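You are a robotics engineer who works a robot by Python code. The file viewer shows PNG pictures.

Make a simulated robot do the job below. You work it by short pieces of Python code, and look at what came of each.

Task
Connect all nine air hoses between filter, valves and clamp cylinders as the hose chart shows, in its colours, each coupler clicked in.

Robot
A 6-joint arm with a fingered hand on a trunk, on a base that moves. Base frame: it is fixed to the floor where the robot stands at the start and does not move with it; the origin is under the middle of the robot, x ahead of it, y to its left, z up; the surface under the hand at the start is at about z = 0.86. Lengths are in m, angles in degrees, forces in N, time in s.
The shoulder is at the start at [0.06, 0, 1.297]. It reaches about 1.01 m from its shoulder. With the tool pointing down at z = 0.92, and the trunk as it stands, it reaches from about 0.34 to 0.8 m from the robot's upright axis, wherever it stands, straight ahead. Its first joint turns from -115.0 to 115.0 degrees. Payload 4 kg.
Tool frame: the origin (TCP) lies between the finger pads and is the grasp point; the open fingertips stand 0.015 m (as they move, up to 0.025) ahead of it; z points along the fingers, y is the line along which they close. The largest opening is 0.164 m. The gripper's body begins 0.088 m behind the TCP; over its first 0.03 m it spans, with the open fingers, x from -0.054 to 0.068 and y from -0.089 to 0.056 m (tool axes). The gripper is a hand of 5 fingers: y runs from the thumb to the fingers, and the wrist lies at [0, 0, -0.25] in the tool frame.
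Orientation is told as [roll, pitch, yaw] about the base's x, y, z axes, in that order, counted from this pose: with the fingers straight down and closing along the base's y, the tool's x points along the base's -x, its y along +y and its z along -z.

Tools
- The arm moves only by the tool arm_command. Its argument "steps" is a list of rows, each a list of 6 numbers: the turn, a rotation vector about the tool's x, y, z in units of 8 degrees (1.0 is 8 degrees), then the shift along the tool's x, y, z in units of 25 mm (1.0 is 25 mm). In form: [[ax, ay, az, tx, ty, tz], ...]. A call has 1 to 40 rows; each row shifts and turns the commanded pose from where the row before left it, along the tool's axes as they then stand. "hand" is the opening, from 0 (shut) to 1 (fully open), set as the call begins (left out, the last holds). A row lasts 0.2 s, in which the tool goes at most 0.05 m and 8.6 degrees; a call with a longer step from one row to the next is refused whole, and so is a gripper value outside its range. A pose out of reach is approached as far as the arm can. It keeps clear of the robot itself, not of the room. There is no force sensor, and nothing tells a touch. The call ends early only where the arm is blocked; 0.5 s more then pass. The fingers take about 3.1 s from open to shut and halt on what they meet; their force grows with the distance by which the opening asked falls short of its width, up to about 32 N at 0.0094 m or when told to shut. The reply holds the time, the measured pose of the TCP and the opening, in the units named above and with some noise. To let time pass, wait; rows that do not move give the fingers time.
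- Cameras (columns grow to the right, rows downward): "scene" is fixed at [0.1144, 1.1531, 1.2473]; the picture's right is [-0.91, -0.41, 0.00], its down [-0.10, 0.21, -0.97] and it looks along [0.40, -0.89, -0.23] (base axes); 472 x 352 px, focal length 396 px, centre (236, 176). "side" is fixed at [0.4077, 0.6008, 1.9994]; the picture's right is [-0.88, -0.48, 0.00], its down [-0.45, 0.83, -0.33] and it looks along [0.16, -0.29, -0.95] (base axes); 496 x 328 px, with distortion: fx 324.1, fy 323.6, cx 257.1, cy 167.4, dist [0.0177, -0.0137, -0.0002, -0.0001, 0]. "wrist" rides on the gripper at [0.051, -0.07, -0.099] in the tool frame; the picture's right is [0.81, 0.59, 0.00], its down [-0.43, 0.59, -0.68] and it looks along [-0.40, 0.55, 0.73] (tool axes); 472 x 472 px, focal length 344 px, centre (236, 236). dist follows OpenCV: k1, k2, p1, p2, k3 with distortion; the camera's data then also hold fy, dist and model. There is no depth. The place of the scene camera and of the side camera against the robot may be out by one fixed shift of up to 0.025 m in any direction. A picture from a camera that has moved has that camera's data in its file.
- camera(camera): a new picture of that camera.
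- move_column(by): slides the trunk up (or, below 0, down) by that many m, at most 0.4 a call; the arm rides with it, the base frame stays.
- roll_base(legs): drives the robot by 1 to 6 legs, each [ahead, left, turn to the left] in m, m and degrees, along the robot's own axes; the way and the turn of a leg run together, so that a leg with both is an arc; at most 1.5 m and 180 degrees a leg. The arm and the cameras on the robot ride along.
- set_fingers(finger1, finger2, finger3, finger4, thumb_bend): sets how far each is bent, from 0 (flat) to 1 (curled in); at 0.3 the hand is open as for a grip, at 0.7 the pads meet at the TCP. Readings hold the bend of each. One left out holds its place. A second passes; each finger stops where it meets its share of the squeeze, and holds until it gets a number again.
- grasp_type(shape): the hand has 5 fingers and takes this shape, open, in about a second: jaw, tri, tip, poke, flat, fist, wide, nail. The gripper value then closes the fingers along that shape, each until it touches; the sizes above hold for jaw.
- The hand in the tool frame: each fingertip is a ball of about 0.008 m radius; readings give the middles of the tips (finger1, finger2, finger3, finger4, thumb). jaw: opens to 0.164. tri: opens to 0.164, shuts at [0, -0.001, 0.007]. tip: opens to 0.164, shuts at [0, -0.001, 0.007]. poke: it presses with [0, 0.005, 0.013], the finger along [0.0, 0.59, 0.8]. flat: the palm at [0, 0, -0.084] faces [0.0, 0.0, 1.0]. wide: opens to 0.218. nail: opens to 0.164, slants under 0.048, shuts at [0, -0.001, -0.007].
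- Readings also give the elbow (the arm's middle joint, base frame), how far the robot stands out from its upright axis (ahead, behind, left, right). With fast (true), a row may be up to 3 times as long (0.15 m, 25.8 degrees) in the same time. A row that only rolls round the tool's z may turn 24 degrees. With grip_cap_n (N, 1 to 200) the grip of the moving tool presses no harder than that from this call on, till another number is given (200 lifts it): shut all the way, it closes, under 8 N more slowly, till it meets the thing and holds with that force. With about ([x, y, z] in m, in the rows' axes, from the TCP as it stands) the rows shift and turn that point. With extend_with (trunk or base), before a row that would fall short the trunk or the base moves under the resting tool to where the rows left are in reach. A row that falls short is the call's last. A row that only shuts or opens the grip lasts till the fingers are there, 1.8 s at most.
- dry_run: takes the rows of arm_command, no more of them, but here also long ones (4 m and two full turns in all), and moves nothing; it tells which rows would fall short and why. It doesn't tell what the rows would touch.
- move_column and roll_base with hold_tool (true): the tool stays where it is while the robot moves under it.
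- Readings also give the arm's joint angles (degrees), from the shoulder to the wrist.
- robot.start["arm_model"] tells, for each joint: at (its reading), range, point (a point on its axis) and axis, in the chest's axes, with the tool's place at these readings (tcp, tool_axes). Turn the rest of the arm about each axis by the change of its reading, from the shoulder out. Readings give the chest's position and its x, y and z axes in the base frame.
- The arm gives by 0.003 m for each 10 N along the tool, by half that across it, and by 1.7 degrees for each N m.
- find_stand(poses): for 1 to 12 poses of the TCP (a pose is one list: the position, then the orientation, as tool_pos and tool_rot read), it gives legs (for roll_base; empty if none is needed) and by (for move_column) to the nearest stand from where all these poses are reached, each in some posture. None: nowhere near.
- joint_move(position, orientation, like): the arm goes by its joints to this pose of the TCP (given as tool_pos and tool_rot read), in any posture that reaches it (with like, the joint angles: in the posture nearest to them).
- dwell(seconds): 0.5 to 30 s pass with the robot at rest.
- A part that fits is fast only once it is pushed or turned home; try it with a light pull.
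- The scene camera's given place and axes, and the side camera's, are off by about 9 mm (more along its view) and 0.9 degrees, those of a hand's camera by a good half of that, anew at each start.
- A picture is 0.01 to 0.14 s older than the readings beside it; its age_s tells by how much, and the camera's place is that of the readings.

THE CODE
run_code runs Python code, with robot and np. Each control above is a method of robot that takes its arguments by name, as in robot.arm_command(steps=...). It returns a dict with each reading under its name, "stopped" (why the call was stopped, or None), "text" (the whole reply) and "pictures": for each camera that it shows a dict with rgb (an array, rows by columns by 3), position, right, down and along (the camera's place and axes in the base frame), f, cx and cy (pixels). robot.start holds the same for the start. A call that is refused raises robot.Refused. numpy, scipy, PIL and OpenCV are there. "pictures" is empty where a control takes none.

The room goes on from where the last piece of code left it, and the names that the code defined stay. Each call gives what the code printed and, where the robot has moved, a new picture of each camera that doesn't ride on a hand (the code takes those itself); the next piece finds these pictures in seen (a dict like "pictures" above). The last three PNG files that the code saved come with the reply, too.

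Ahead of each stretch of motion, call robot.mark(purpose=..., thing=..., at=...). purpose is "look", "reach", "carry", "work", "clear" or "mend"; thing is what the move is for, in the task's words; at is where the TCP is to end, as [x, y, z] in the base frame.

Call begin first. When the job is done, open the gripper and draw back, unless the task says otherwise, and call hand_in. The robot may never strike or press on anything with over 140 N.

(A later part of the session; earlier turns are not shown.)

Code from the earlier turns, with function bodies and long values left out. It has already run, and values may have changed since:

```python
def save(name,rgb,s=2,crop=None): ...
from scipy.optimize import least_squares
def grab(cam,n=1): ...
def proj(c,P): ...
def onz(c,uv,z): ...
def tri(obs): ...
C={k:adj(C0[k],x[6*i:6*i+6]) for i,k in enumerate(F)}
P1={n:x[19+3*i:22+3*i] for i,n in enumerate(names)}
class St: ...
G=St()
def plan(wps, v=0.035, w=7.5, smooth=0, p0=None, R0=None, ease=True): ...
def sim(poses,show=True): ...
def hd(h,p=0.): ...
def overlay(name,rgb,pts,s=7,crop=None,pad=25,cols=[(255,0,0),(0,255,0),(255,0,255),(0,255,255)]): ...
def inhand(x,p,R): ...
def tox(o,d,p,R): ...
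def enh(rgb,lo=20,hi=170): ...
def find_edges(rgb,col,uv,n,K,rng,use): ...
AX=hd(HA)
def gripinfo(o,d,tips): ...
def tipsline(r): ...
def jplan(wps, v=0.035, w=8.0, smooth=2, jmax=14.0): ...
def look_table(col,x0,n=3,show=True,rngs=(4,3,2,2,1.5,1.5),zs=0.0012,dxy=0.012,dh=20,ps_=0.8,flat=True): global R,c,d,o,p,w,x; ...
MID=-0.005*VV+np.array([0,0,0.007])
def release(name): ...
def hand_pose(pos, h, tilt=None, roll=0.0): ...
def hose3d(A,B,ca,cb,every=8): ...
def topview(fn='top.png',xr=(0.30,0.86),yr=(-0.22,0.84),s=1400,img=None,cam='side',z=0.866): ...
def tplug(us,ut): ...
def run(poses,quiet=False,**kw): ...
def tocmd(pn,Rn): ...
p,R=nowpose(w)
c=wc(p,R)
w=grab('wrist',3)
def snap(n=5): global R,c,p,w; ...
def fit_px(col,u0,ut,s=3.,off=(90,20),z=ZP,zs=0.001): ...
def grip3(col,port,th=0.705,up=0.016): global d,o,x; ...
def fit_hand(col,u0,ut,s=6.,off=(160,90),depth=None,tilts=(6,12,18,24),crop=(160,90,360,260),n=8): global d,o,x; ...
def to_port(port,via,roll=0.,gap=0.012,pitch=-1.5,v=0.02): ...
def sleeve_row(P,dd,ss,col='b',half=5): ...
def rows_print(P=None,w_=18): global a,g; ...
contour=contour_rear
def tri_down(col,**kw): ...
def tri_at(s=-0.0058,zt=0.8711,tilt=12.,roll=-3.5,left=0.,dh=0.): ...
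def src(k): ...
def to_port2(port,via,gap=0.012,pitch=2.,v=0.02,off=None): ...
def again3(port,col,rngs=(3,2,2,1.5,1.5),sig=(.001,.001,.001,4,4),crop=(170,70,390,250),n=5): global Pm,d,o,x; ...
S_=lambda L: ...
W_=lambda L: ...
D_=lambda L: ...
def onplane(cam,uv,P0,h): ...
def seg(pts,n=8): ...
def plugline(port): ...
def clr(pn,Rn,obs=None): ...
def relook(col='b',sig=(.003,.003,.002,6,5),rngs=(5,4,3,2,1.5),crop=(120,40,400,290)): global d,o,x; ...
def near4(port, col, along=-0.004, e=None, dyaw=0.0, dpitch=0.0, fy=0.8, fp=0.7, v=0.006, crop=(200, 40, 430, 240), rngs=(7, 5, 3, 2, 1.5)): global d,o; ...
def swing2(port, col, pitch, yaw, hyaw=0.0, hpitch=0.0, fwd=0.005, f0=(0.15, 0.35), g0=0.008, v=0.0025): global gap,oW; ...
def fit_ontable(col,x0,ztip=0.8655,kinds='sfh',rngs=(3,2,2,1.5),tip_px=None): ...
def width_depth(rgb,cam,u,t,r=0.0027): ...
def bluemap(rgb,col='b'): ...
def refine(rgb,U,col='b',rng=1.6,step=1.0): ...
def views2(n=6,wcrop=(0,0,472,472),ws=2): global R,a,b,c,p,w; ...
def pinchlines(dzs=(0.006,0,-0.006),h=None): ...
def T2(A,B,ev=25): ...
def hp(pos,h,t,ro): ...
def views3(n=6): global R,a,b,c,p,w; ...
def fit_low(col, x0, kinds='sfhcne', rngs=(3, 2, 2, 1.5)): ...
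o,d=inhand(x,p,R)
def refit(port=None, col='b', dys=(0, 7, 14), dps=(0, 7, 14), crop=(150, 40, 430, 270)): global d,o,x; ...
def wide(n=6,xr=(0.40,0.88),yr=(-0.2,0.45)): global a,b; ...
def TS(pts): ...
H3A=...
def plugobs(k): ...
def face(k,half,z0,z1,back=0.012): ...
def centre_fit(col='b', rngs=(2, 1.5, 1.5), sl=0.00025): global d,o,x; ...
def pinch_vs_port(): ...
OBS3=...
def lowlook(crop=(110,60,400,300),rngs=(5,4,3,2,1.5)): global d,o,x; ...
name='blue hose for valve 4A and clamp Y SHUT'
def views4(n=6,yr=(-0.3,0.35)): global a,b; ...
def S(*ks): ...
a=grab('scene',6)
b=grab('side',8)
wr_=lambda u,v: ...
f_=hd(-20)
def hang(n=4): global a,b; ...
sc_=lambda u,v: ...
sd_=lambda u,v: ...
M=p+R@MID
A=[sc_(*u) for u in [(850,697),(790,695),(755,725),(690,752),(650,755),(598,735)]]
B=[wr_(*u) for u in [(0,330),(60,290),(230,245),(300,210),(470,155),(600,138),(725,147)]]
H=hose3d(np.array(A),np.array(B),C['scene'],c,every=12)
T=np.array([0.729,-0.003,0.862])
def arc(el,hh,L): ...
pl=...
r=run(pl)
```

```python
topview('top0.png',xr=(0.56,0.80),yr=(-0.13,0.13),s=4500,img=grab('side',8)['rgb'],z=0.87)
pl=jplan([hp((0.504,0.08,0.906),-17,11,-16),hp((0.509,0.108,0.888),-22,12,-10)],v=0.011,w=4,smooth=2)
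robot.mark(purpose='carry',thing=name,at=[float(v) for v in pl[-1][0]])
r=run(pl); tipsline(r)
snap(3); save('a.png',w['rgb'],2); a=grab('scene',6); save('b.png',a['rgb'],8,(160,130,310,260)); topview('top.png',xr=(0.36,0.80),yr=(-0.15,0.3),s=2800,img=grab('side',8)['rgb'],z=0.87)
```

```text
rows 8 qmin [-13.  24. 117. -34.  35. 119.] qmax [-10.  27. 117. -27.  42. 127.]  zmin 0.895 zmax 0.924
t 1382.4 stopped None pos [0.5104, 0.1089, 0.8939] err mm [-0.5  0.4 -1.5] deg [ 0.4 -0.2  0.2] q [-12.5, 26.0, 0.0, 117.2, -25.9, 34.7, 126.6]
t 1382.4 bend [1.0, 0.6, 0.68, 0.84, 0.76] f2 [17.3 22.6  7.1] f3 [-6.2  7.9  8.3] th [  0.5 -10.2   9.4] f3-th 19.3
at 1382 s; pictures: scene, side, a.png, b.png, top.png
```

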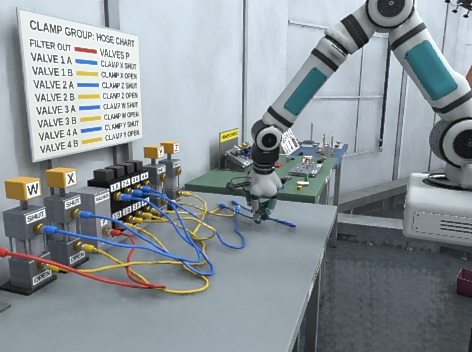

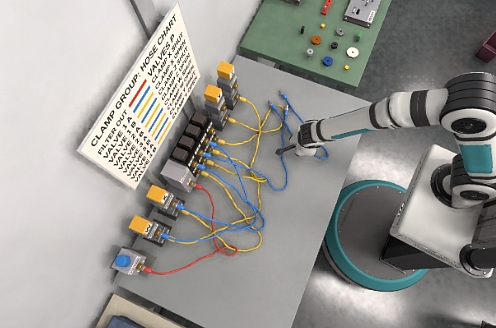

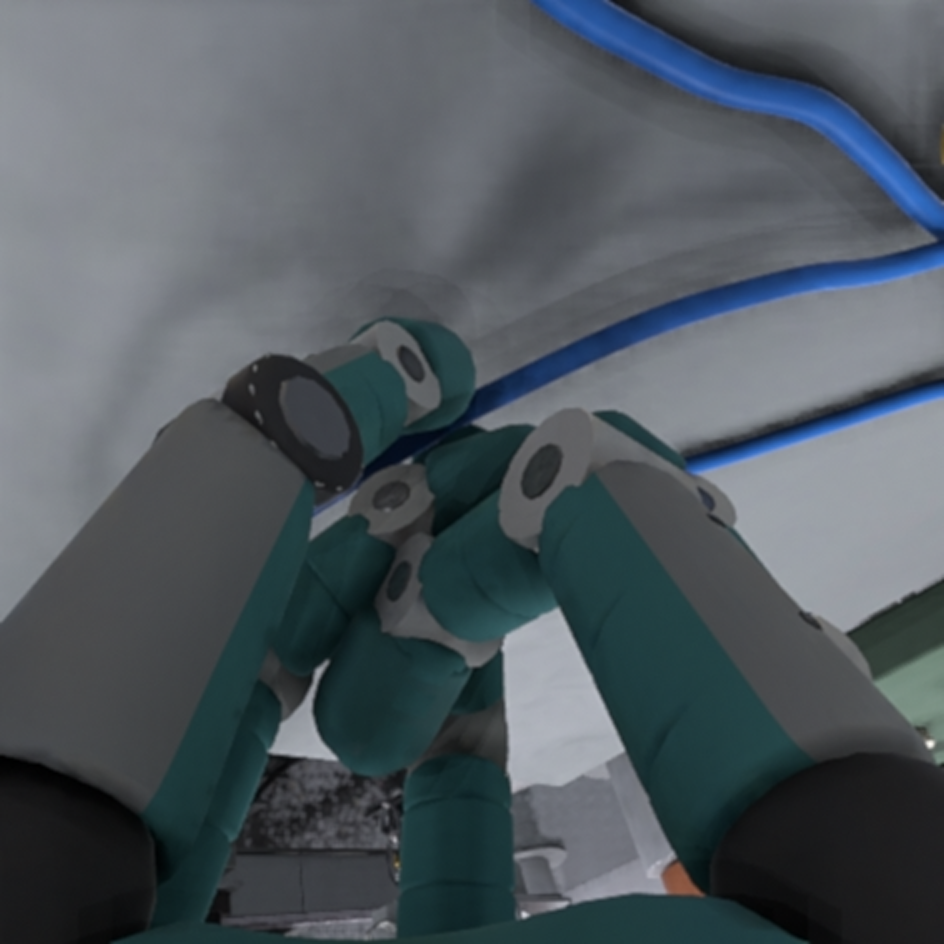

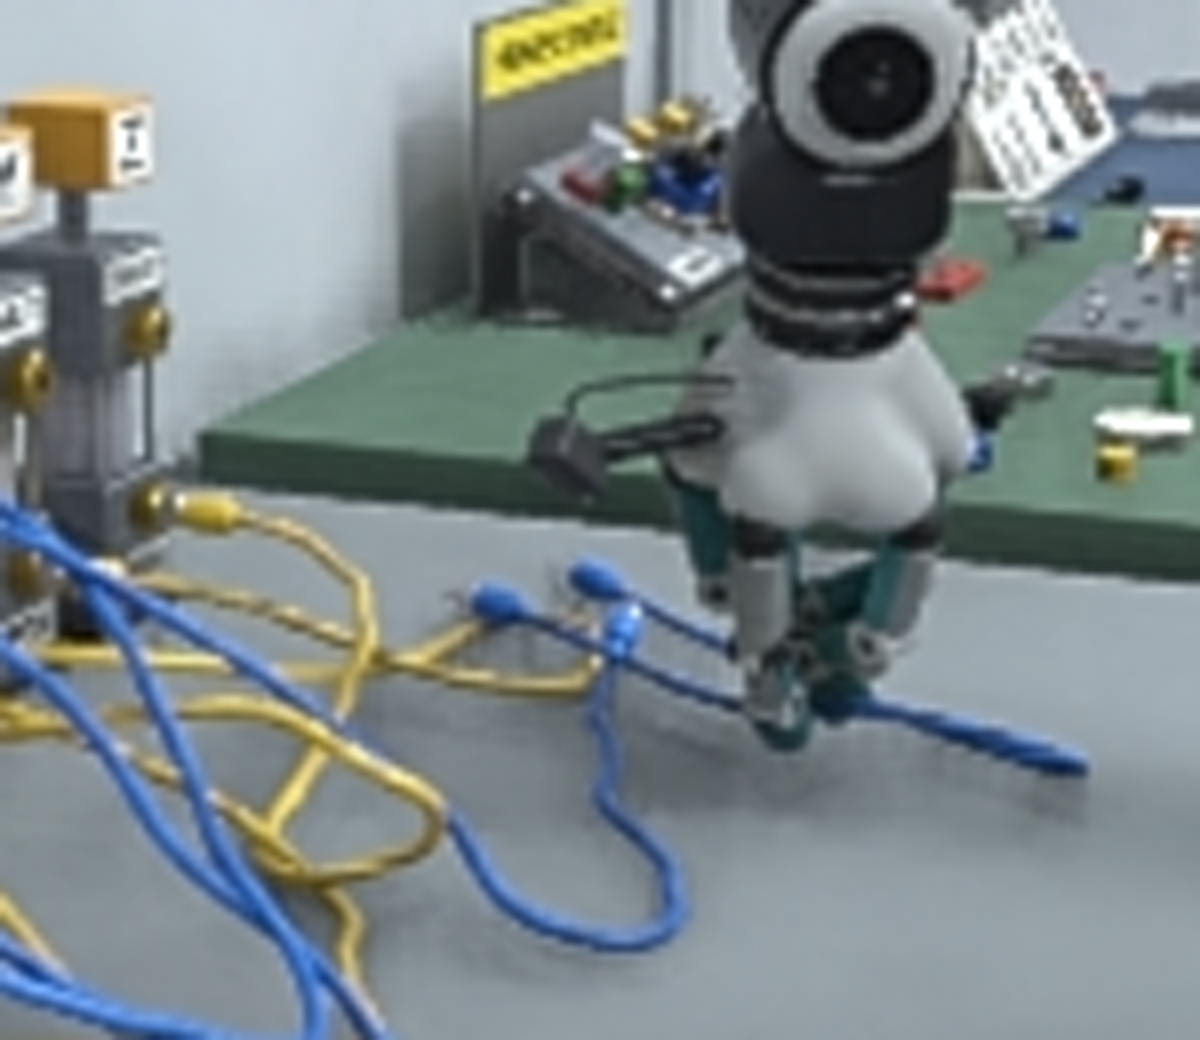

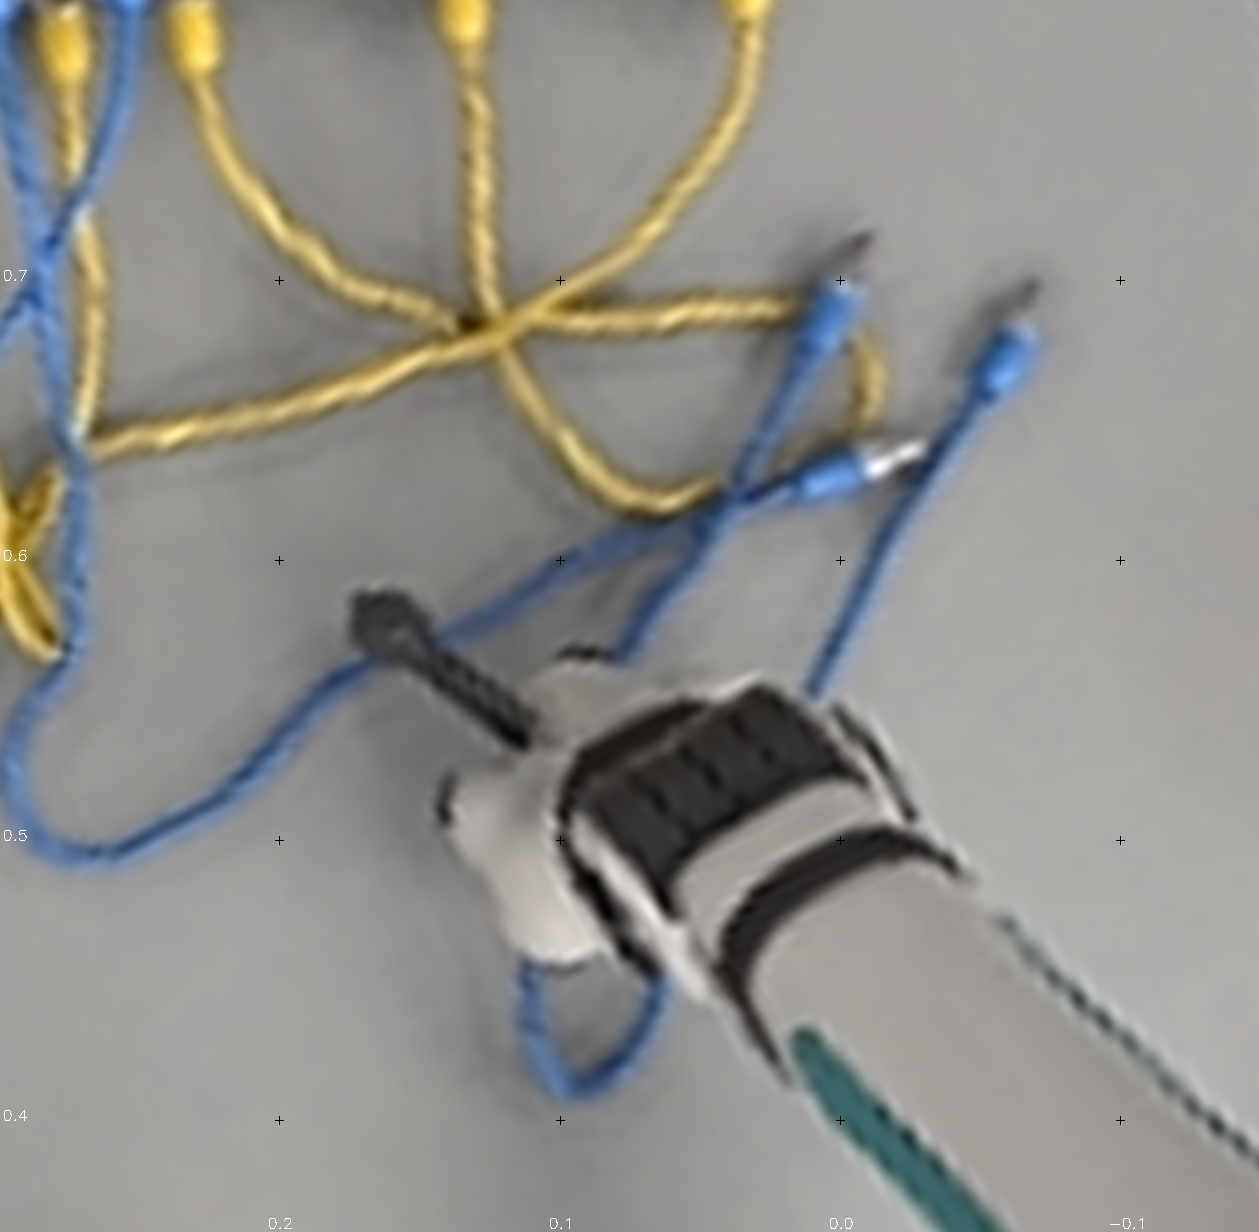

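```python
pl=plan([hp((0.508,0.104,0.877),-23,13,-6)],v=0.006,w=2.5)
run(pl,quiet=True); release(name)
snap(3); save('a.png',w['rgb'],2); a=grab('scene',6); save('b.png',a['rgb'],8,(160,130,310,260)); topview('top.png',xr=(0.36,0.80),yr=(-0.15,0.3),s=2800,img=grab('side',8)['rgb'],z=0.87)
```

```text
t 1384.3 bend [1.0, 0.6, 0.66, 0.84, 0.66] f2 [17.3 22.6  7.1] f3 [-9.7 12.9  6.2] th [  0.4 -16.4   6.1] f3-th 31.0
at 1384 s; pictures: scene, side, a.png, b.png, top.png
```

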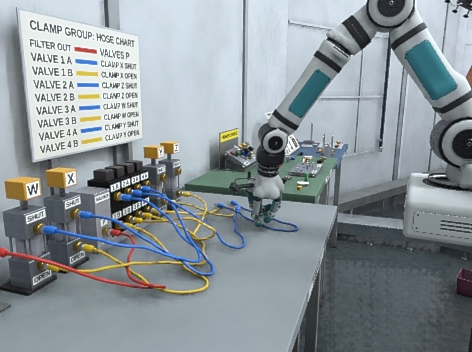

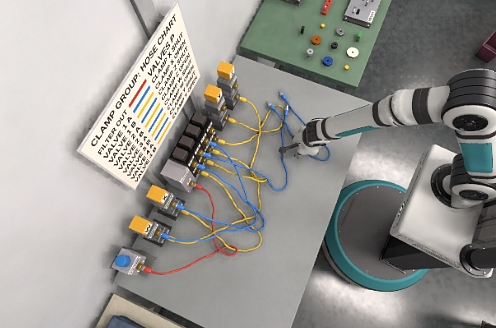

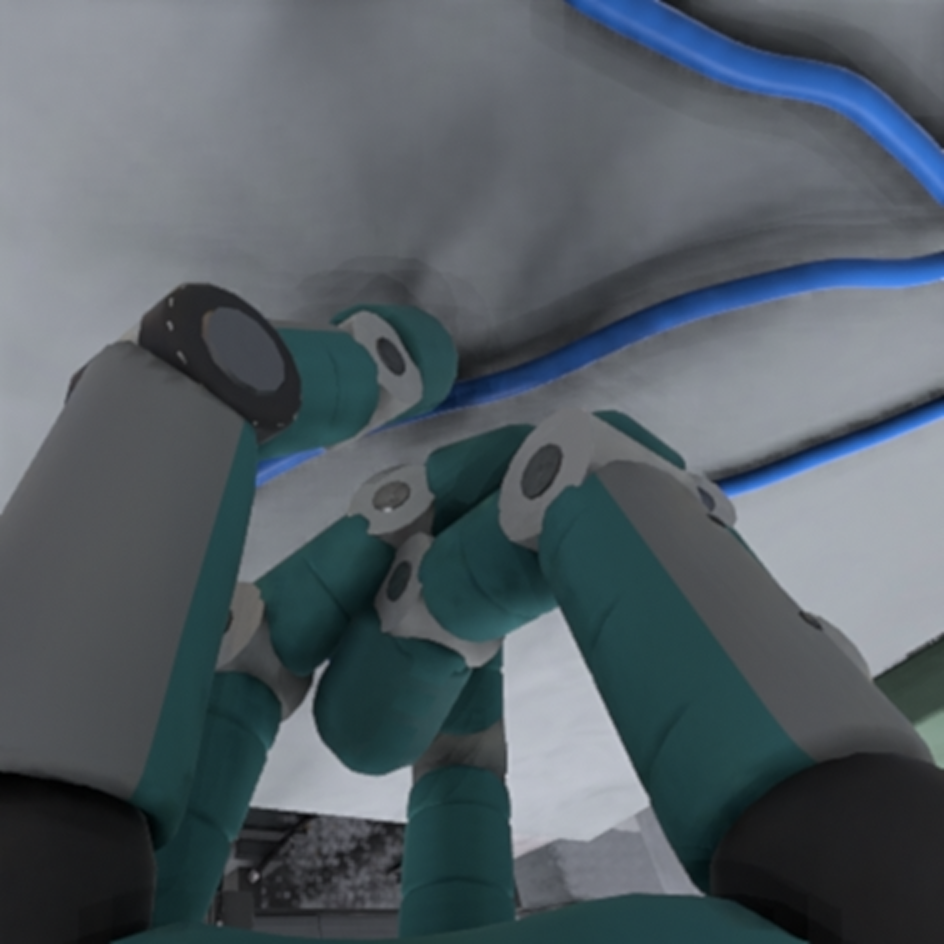

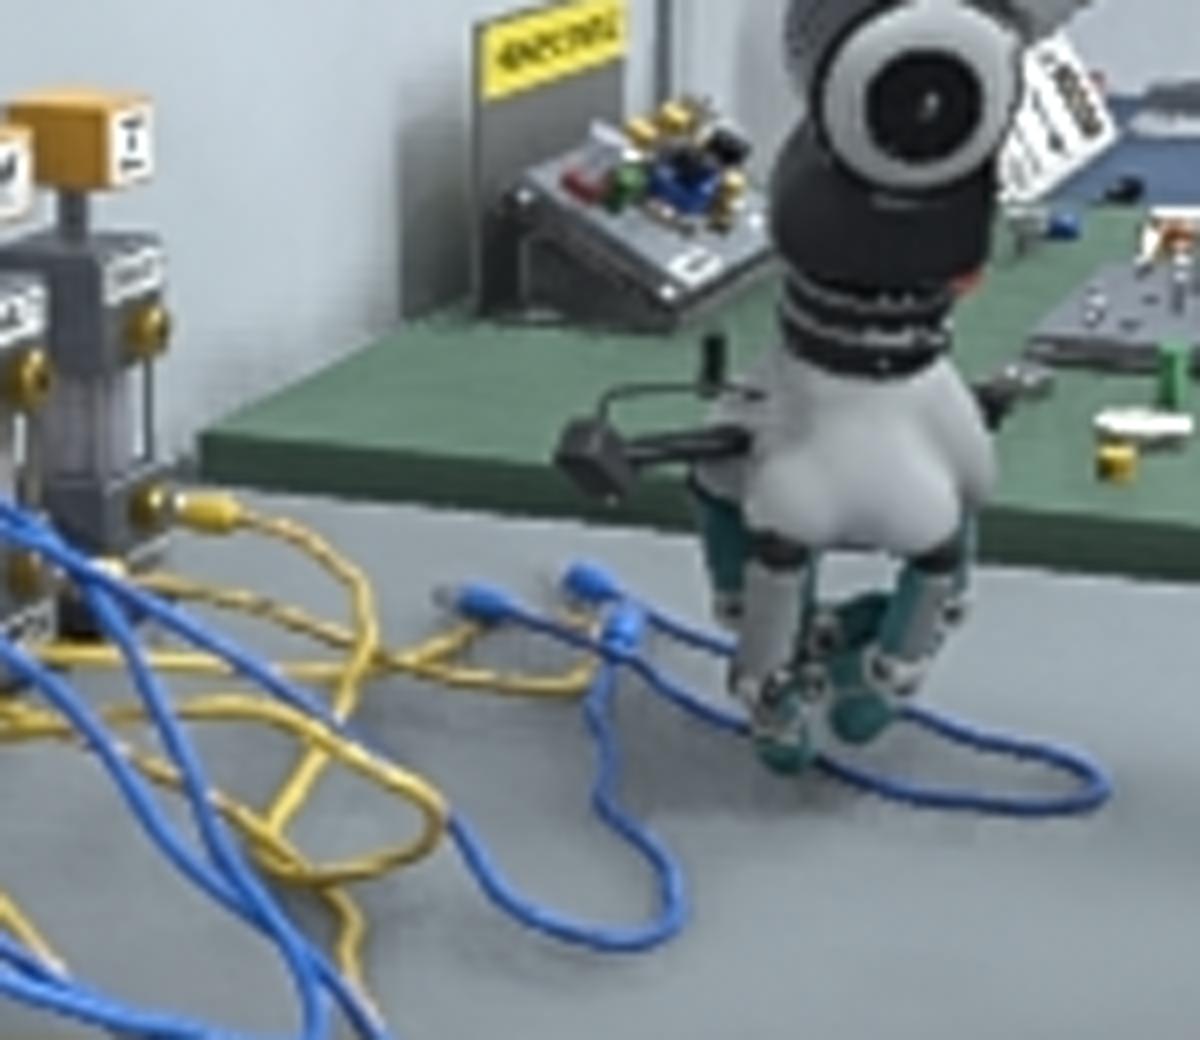

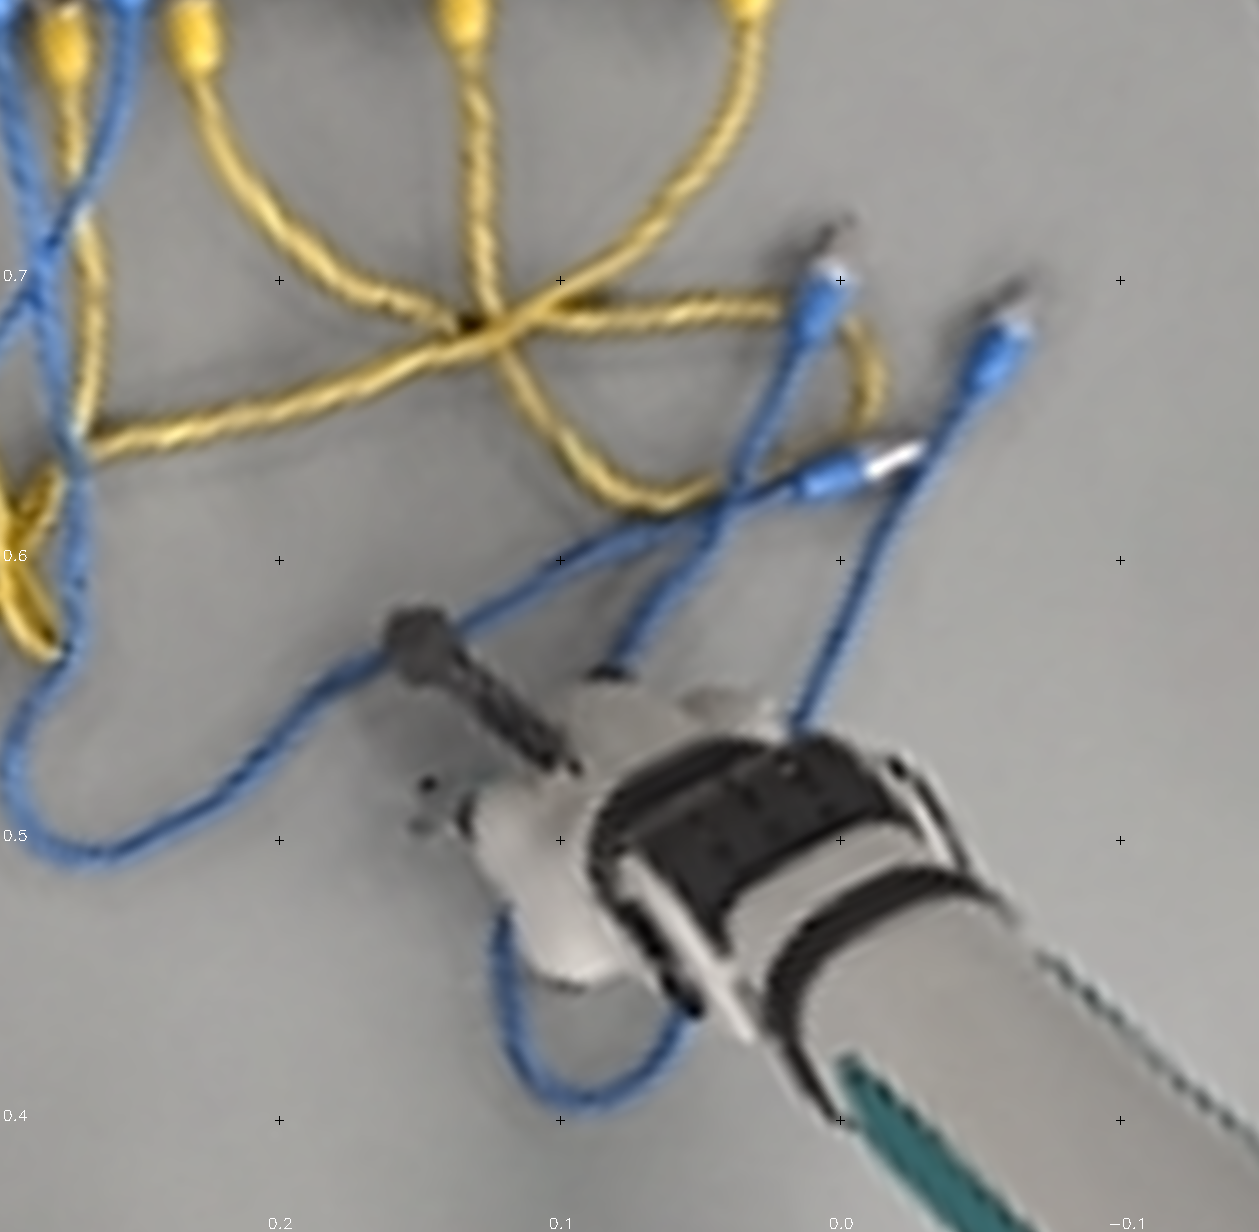

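```python
import linecache
x=tplug((822,305),(846,225)); x[2]=0.8715; x[3]=-19; x[4]=-13; print(x.round(4))
name='blue hose coupler for valve 4A'
Mn=x[:3]-0.031*hd(x[3],x[4]); pg,Rg=hand_pose(Mn+[0,0,0.028],x[3]+2,22,2)
print(clr(*hand_pose(Mn-[0,0,0.004],x[3]+2,22,2),OBS3))
robot.mark(purpose='reach',thing=name,at=[float(v) for v in hand_pose(Mn,x[3]+2,22,2)[0]])
ps=jplan([(G.p+[0.003,-0.001,0.03],G.R,0.014,'L'),hp((0.60,0.05,0.93),-20,19,0),(pg,Rg,0.02)],v=0.03,smooth=1.5)
r=run(ps); tipsline(r)
look_table('b',x,n=5,zs=0.003,ps_=5,flat=False); y=fit_low('b',x); print(y.round(4),'neck z %.4f'%(y[:3]-0.030*hd(*y[3:]))[2])
a=grab('scene',10); save('b.png',a['rgb'],12,(185,160,285,240))
```

```text
[  0.7021   0.0031   0.8715 -19.     -13.    ]
{'YC': (33, 'th'), 'ZO': (77, 'f1'), 'Zface': (122, 'f1'), 'ZSs': (115, 'f1')}
rows 12 qmin [-11.  23.  98. -25.  24.  93.] qmax [  3.  36. 119.  -8.  32. 126.]  zmin 0.889 zmax 0.935
t 1387.0 stopped None pos [0.6734, 0.0119, 0.9132] err mm [-0.2 -0.6 -0.9] deg [ 0.5 -0.1  0.1] q [3.6, 36.0, 0.0, 98.2, -6.5, 24.1, 91.3]
t 1387.0 bend [1.0, 0.6, 0.66, 0.84, 0.66] f2 [17.3 22.6  7.1] f3 [-9.7 12.9  6.2] th [  0.4 -16.4   6.1] f3-th 31.0
off [-0.7 -0.4 -1. ] fit [0.6964 0.0054 0.8758] [-24.   -4.1] {'s': (22, -0.08), 'f': (15, -0.08), 'h': (0, None), 'c': (14, -0.04), 'n': (15, 0.0), 'e': (9, 0.11), 't': (7, 0.03)} sd [0.11 0.38 0.65 0.26 0.53]
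a.png crop (90, 20, 400, 300) s 3
[  0.6975   0.0013   0.8688 -23.8399  -0.931 ] neck z 0.8693
at 1387 s; pictures: scene, side, a.png, b.png
```

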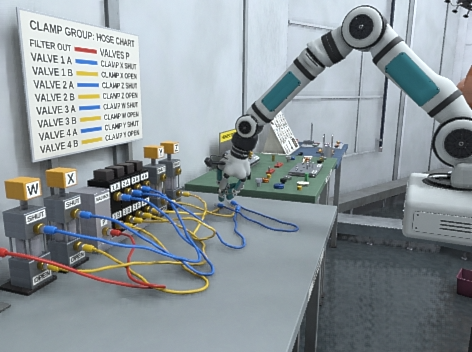

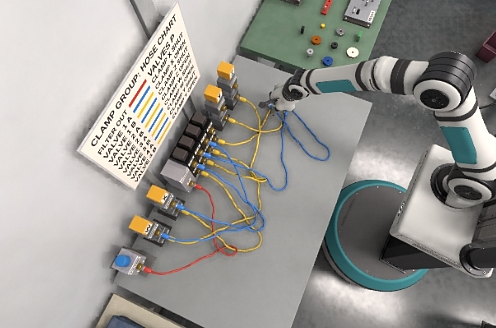

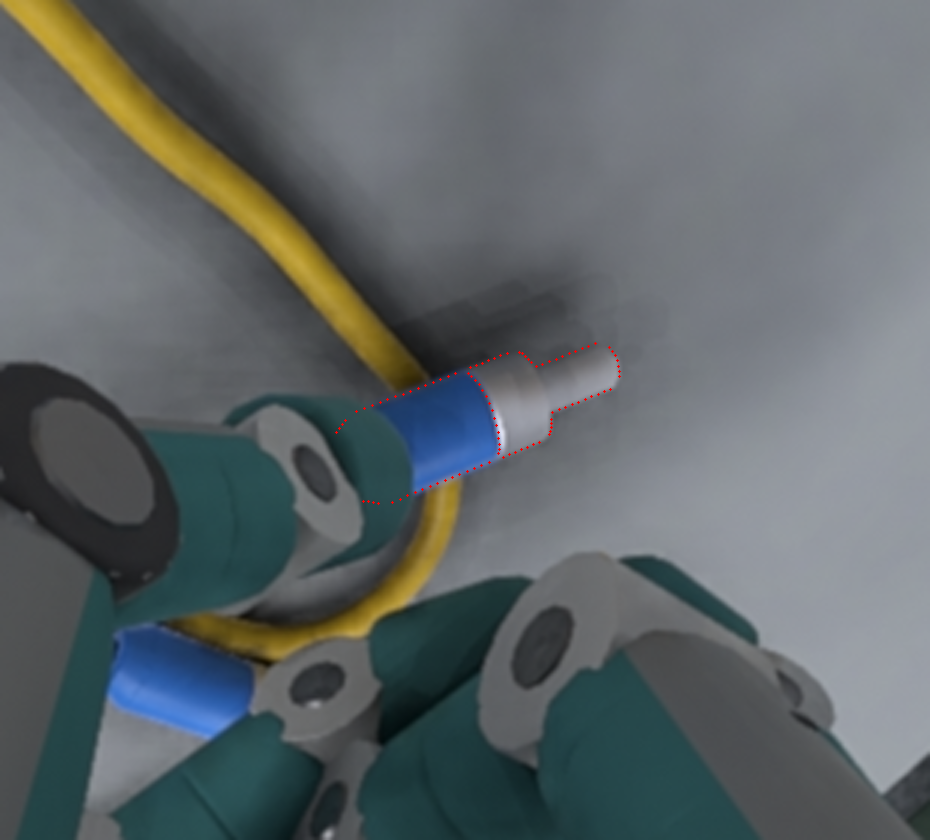

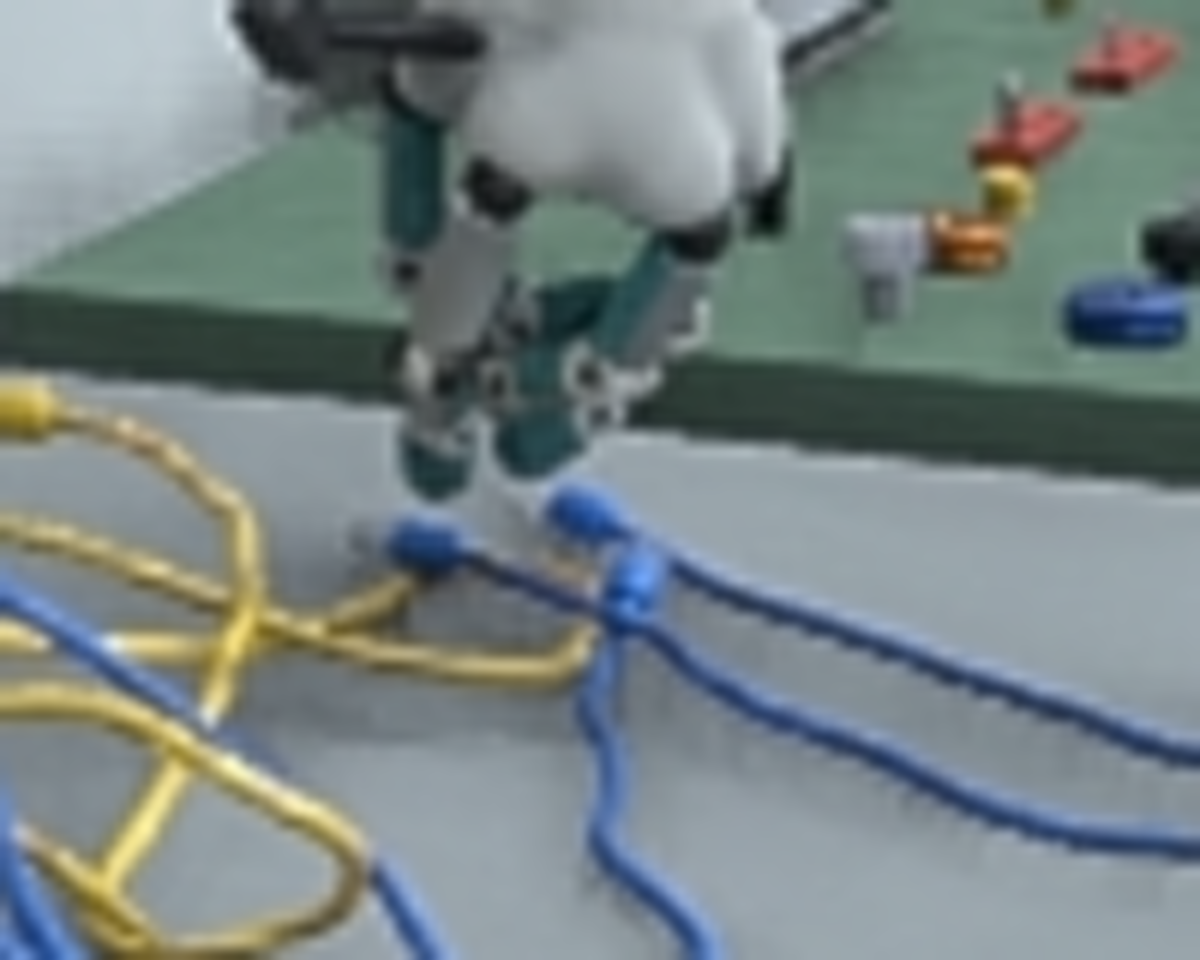

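```python
def fit_sup(x0,zs=0.8742,ss=-0.008,kinds='sfhcne',rngs=(3,2,2,1.5)):
    # coupler whose axis has the height zs at the station ss (where it rests on a flat hose)
    sc=np.array([1e-3,1e-3,1e-3,1,1]); y=x0.copy()
    for rng in rngs:
        uv,n_,K=contour(c,y[:3],hd(*y[3:])); pts,W=find_edges(w['rgb'],'b',uv,n_,K,rng,kinds)
        def f(z):
            z=z*sc; u,nn,_=contour(c,z[:3],hd(*z[3:])); e=((u-pts)*nn).sum(1)*W/0.4; e=e/np.sqrt(np.sqrt(1+(e/2)**2))
            return np.r_[e,(z[2]+ss*np.sin(np.radians(z[4]))-zs)/0.0001,(z-x0)/[.004,.004,.003,6,6]]
        y=least_squares(f,y/sc).x*sc
    return y
x=fit_sup(x); Nk=x[:3]-0.031*hd(*x[3:]); print(x.round(4),Nk.round(4))
def suplook(crop=(110,60,400,300),rngs=(5,4,3,2,1.5),**kw):
    global x,o,d
    snap(6); x=fit_sup(x,rngs=rngs,**kw); o,d=inhand(x,p,R); print(x.round(4),'pinch',(p+R@MID).round(4),(np.array(G.last['fingertips'])@R.T+p)[[2,4],2].round(4),'off',((p-G.p)*1e3).round(1)); gripinfo(o,d,G.last['fingertips'])
    dd=hd(*x[3:]); overlay('a.png',enh(w['rgb'],5,170),[contour(c,x[:3],dd)[0],proj(c,np.array([x[:3]-s_*dd for s_ in np.arange(0.024,0.08,0.005)]))],s=4,crop=crop)
M=Nk-[0,0,0.002]
pg,Rg=tocmd(*hand_pose(M,x[3]+2,22,2))
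r=run(plan([(pg+[0,0,0.012],Rg,0.008),(pg,Rg,0.004)],smooth=1)); tipsline(r); suplook()
```

```text
[  0.6967   0.0042   0.8738 -24.211   -3.0222] [0.6684 0.0169 0.8754]
t 1388.6 stopped None pos [0.6706, 0.0162, 0.8812] err mm [ 1.4 -0.6 -0.8] deg [ 0.4 -0.4 -0. ] q [2.0, 38.9, 0.0, 98.9, -16.6, 21.2, 107.1]
t 1388.6 bend [1.0, 0.6, 0.66, 0.84, 0.66] f2 [17.3 22.6  7.1] f3 [-9.7 12.9  6.2] th [  0.4 -16.4   6.1] f3-th 31.0
[  0.6975   0.0042   0.8737 -24.0713  -4.1606] pinch [0.6699 0.0166 0.8735] [0.8729 0.8742] off [ 0.7 -0.7 -0.9]
f2 s -5.8 left -15.5 up 9.4 (18.1); f3 s -31.8 left -15.5 up -2.7 (15.7); th s -32.4 left 15.5 up -2.3 (15.6); 
a.png crop (110, 60, 400, 300) s 4
at 1389 s; pictures: scene, side, a.png
```

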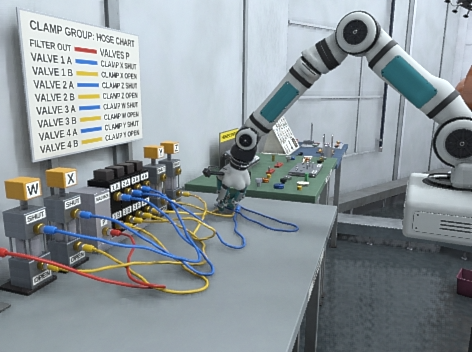

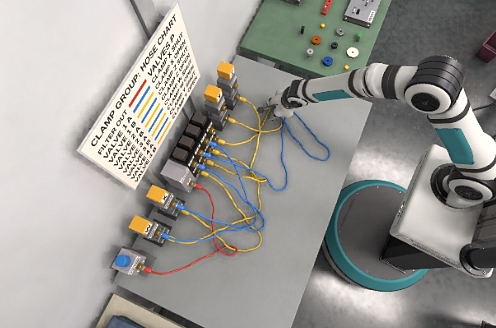

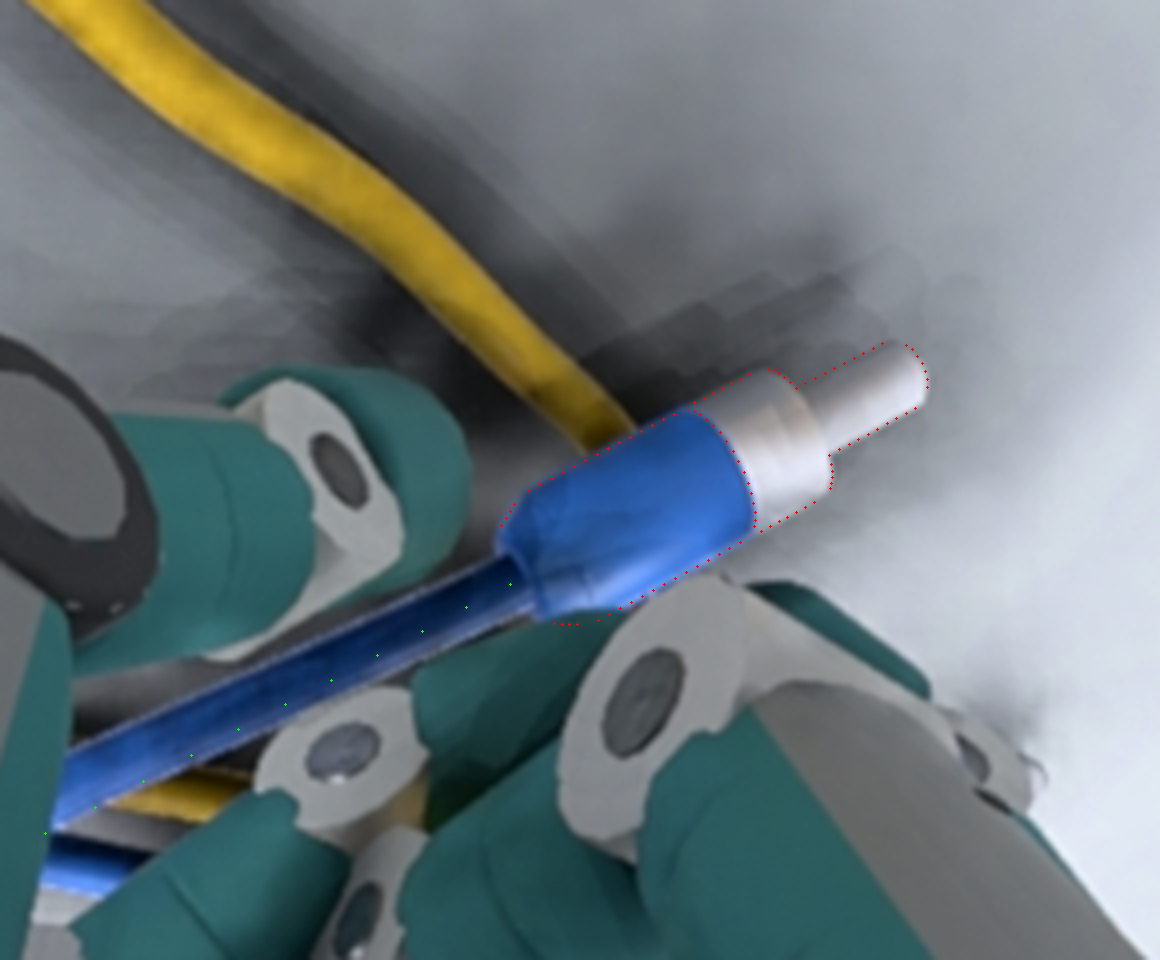

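```python
r=robot.set_fingers(finger3=0.718,thumb_bend=0.707); G.last=r; tipsline(r)
snap(); x=fit_sup(x,rngs=(4,3,2,1.5)); o,d=inhand(x,p,R); print(x.round(4)); gripinfo(o,d,G.last['fingertips'])
robot.mark(purpose='carry',thing=name,at=[float(v) for v in P1['A4']-AX*0.04])
r=run(plan([(G.p+[0,0,0.018],G.R,0.005)],smooth=0.5)); tipsline(r)
snap(); x=tox(o,d,p,R); relook(rngs=(7,5,4,3,2,1.5),crop=(110,60,400,300)); y=centre_fit()
```

```text
t 1389.4 bend [1.0, 0.6, 0.68, 0.84, 0.7] f2 [17.3 22.6  7.1] f3 [-6.2  8.   7. ] th [ 0.6 -9.7  8.3] f3-th 19.0
[  0.6982   0.0026   0.8741 -23.8058  -0.9705]
f2 s -6.7 left -14.1 up 9.5 (17.0); f3 s -31.6 left -8.2 up -1.0 (8.2); th s -30.7 left 10.8 up -1.8 (10.9); 
t 1390.7 stopped None pos [0.6692, 0.017, 0.8989] err mm [-0.   0.2 -1.1] deg [ 0.4 -0.4 -0. ] q [2.0, 36.9, 0.0, 99.1, -15.4, 22.9, 105.8]
t 1390.7 bend [1.0, 0.6, 0.68, 0.84, 0.7] f2 [17.3 22.6  7.1] f3 [-6.2  8.   7. ] th [ 0.6 -9.7  8.3] f3-th 19.0
fit [0.6971 0.0032 0.889 ] [-25.   -8.1] {'s': (26, -0.01), 'f': (15, -0.08), 'h': (0, None), 'c': (10, -0.16), 'n': (19, 0.09), 'e': (10, 0.41), 't': (7, -0.12)} sd [0.09 0.37 0.48 0.26 0.36]
[[-7.5, -14.3, 10.8], [-31.0, -8.5, -2.5], [-30.5, 10.5, -2.6]] [ 0.1  0.1 -1.1]
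f2 s -7.5 left -14.0 up 11.2 (17.9); f3 s -31.0 left -8.5 up -2.3 (8.9); th s -30.5 left 10.4 up -2.9 (10.8); 
a.png crop (110, 60, 400, 300) s 4
centred [  0.697    0.0037   0.8898 -25.338   -8.6092] f2 s -7.0 left -14.5 up 10.4 (17.9); f3 s -30.5 left -9.2 up -3.3 (9.8); th s -30.0 left 9.7 up -3.9 (10.5);
at 1391 s; pictures: scene, side, a.png
```

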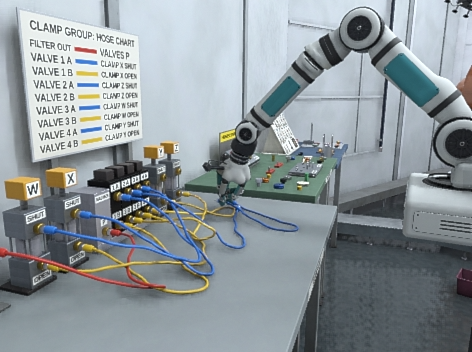

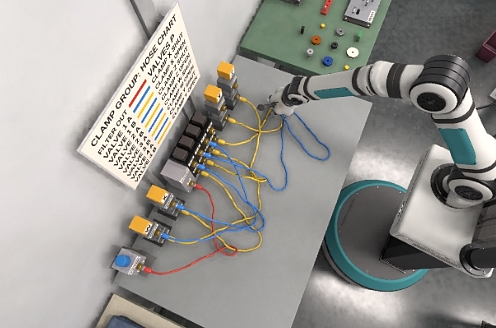

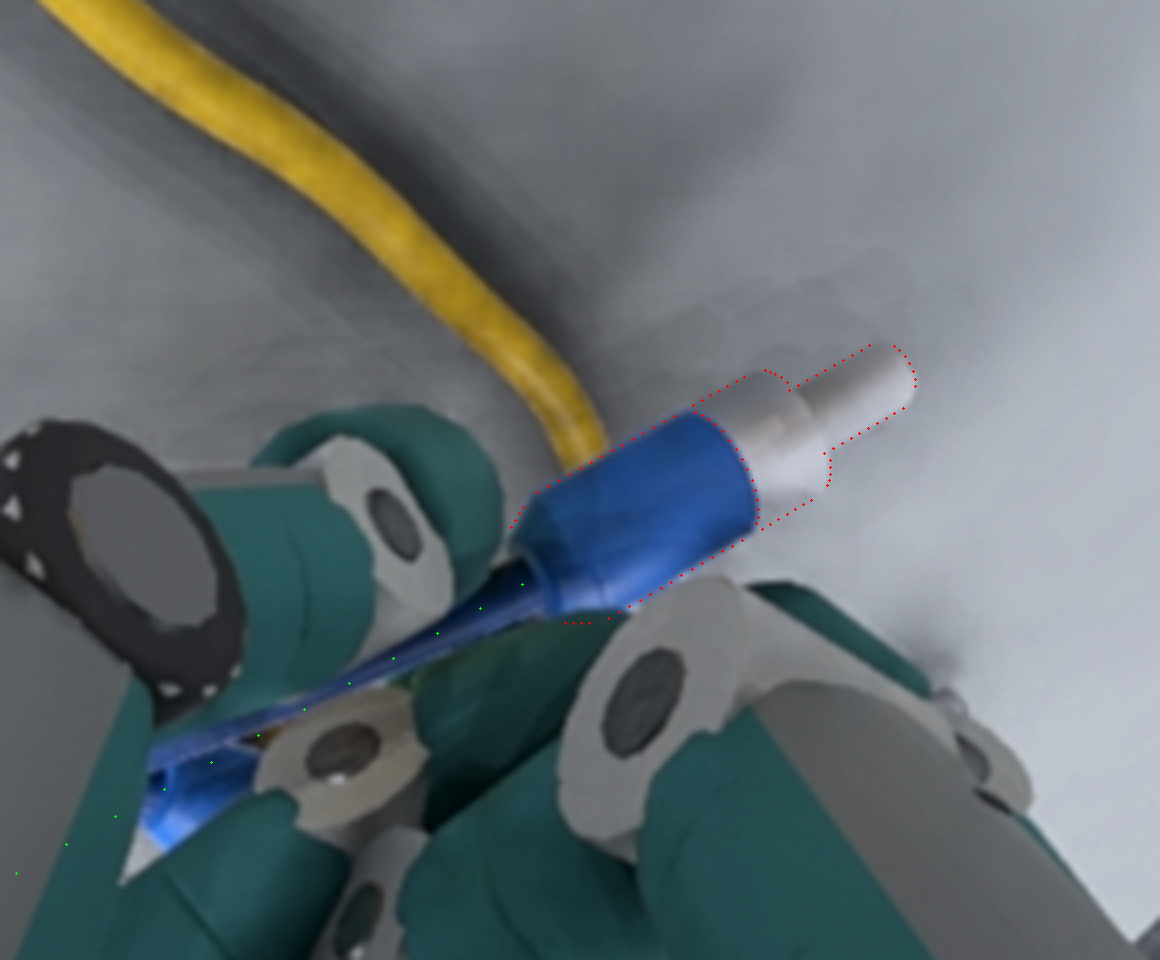

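```python
OBS5={'3Aplug':plugobs('A3'),'3Ahose':(H3A,0.0027),'face':face('A4',0.03,0.95,1.03),'Yface':face('YS',0.025,0.87,1.11),'YSs':(np.array([P1['YS']+AX*0.005]),0.011),'YC':OBS3['YC']}
for h_,t_,ro in ((-10,20,2),(-5,20,2),(5,23,2)):
    for back in (0.074,0.038): print(h_,back,clr(*hp(P1['A4']-AX*back-[0,0,0.003],h_,t_,ro),OBS5))
ps=plan([(*hp((0.668,0.02,0.915),-22,22,2),0.012),hp((0.672,0.05,0.955),-19,22,1),hp((0.682,0.13,0.985),-14,21,1),hp((0.695,0.19,0.988),-10,20,2)],v=0.024,w=5,smooth=1.5); Q,e=sim(ps)
print([min(clr(*a_,OBS5).items(),key=lambda kv:kv[1][0])[1][0] for a_ in ps])
r=run(ps); tipsline(r); refit(dys=(-7,0,7,14),dps=(0,8,16)); wide()
```

```text
-10 0.074 {'3Aplug': (32, 'th'), '3Ahose': (12, 'th'), 'face': (51, 'f1'), 'Yface': (59, 'f2'), 'YSs': (67, 'f2'), 'YC': (102, 'f3')}
-10 0.038 {'3Aplug': (2, 'th'), '3Ahose': (5, 'th'), 'face': (17, 'f1'), 'Yface': (28, 'f2'), 'YSs': (49, 'f2'), 'YC': (122, 'f3')}
-5 0.074 {'3Aplug': (35, 'th'), '3Ahose': (14, 'th'), 'face': (52, 'f2'), 'Yface': (56, 'f2'), 'YSs': (67, 'f2'), 'YC': (102, 'f3')}
-5 0.038 {'3Aplug': (4, 'th'), '3Ahose': (5, 'th'), 'face': (16, 'f2'), 'Yface': (26, 'f2'), 'YSs': (50, 'f2'), 'YC': (124, 'f3')}
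5 0.074 {'3Aplug': (38, 'th'), '3Ahose': (18, 'th'), 'face': (48, 'f2'), 'Yface': (55, 'f2'), 'YSs': (69, 'f2'), 'YC': (104, 'f3')}
5 0.038 {'3Aplug': (9, 'th'), '3Ahose': (8, 'th'), 'face': (12, 'f2'), 'Yface': (28, 'f2'), 'YSs': (54, 'f2'), 'YC': (123, 'f4')}
rows 12 min [-13.  31.   0.  86. -16.  24. 101.] max [  2.  37.   0.  99.  -9.  40. 106.] end [-13.  35.   0.  86.  -9.  40. 101.] err 0.0 maxstep 2.2
[37, 41, 44, 47, 53, 60, 69, 75, 79, 81, 71, 64]
t 1393.5 stopped None pos [0.6947, 0.1879, 0.9939] err mm [-0.7 -1.6 -1.7] deg [ 0.2 -0.5 -0.2] q [-12.5, 34.0, 0.0, 87.5, -8.9, 39.1, 101.0]
t 1393.5 bend [1.0, 0.6, 0.68, 0.84, 0.7] f2 [17.3 22.6  7.1] f3 [-6.2  8.   7. ] th [ 0.6 -9.7  8.3] f3-th 19.0
[(46, -3, 1), (46, -3, 1), (46, -3, 1), (46, -3, 1), (46, -3, 1)]
fit [0.7261 0.1845 0.9873] [-2.9  1.1] {'s': (27, -0.14), 'f': (15, 0.09), 'h': (4, 0.53), 'c': (5, -0.2), 'n': (20, 0.03), 'e': (10, -0.02), 't': (7, 0.09)} sd [0.11 0.21 0.31 0.26 0.4 ]
inhand [26.   7.1 17.7] tilt 19.5 yaw -10.4 cost 46.1 tips [[-9.0, -16.7, 8.1], [-33.3, -6.6, -0.4], [-29.5, 12.0, -0.5]]
a.png crop (150, 40, 430, 270) s 6
f2 s -9.0 left -16.4 up 8.8 (18.6); f3 s -33.3 left -6.7 up -0.1 (6.7); th s -29.5 left 12.0 up -1.0 (12.0);
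at 1394 s; pictures: scene, side, a.png, b.png, top.png
```

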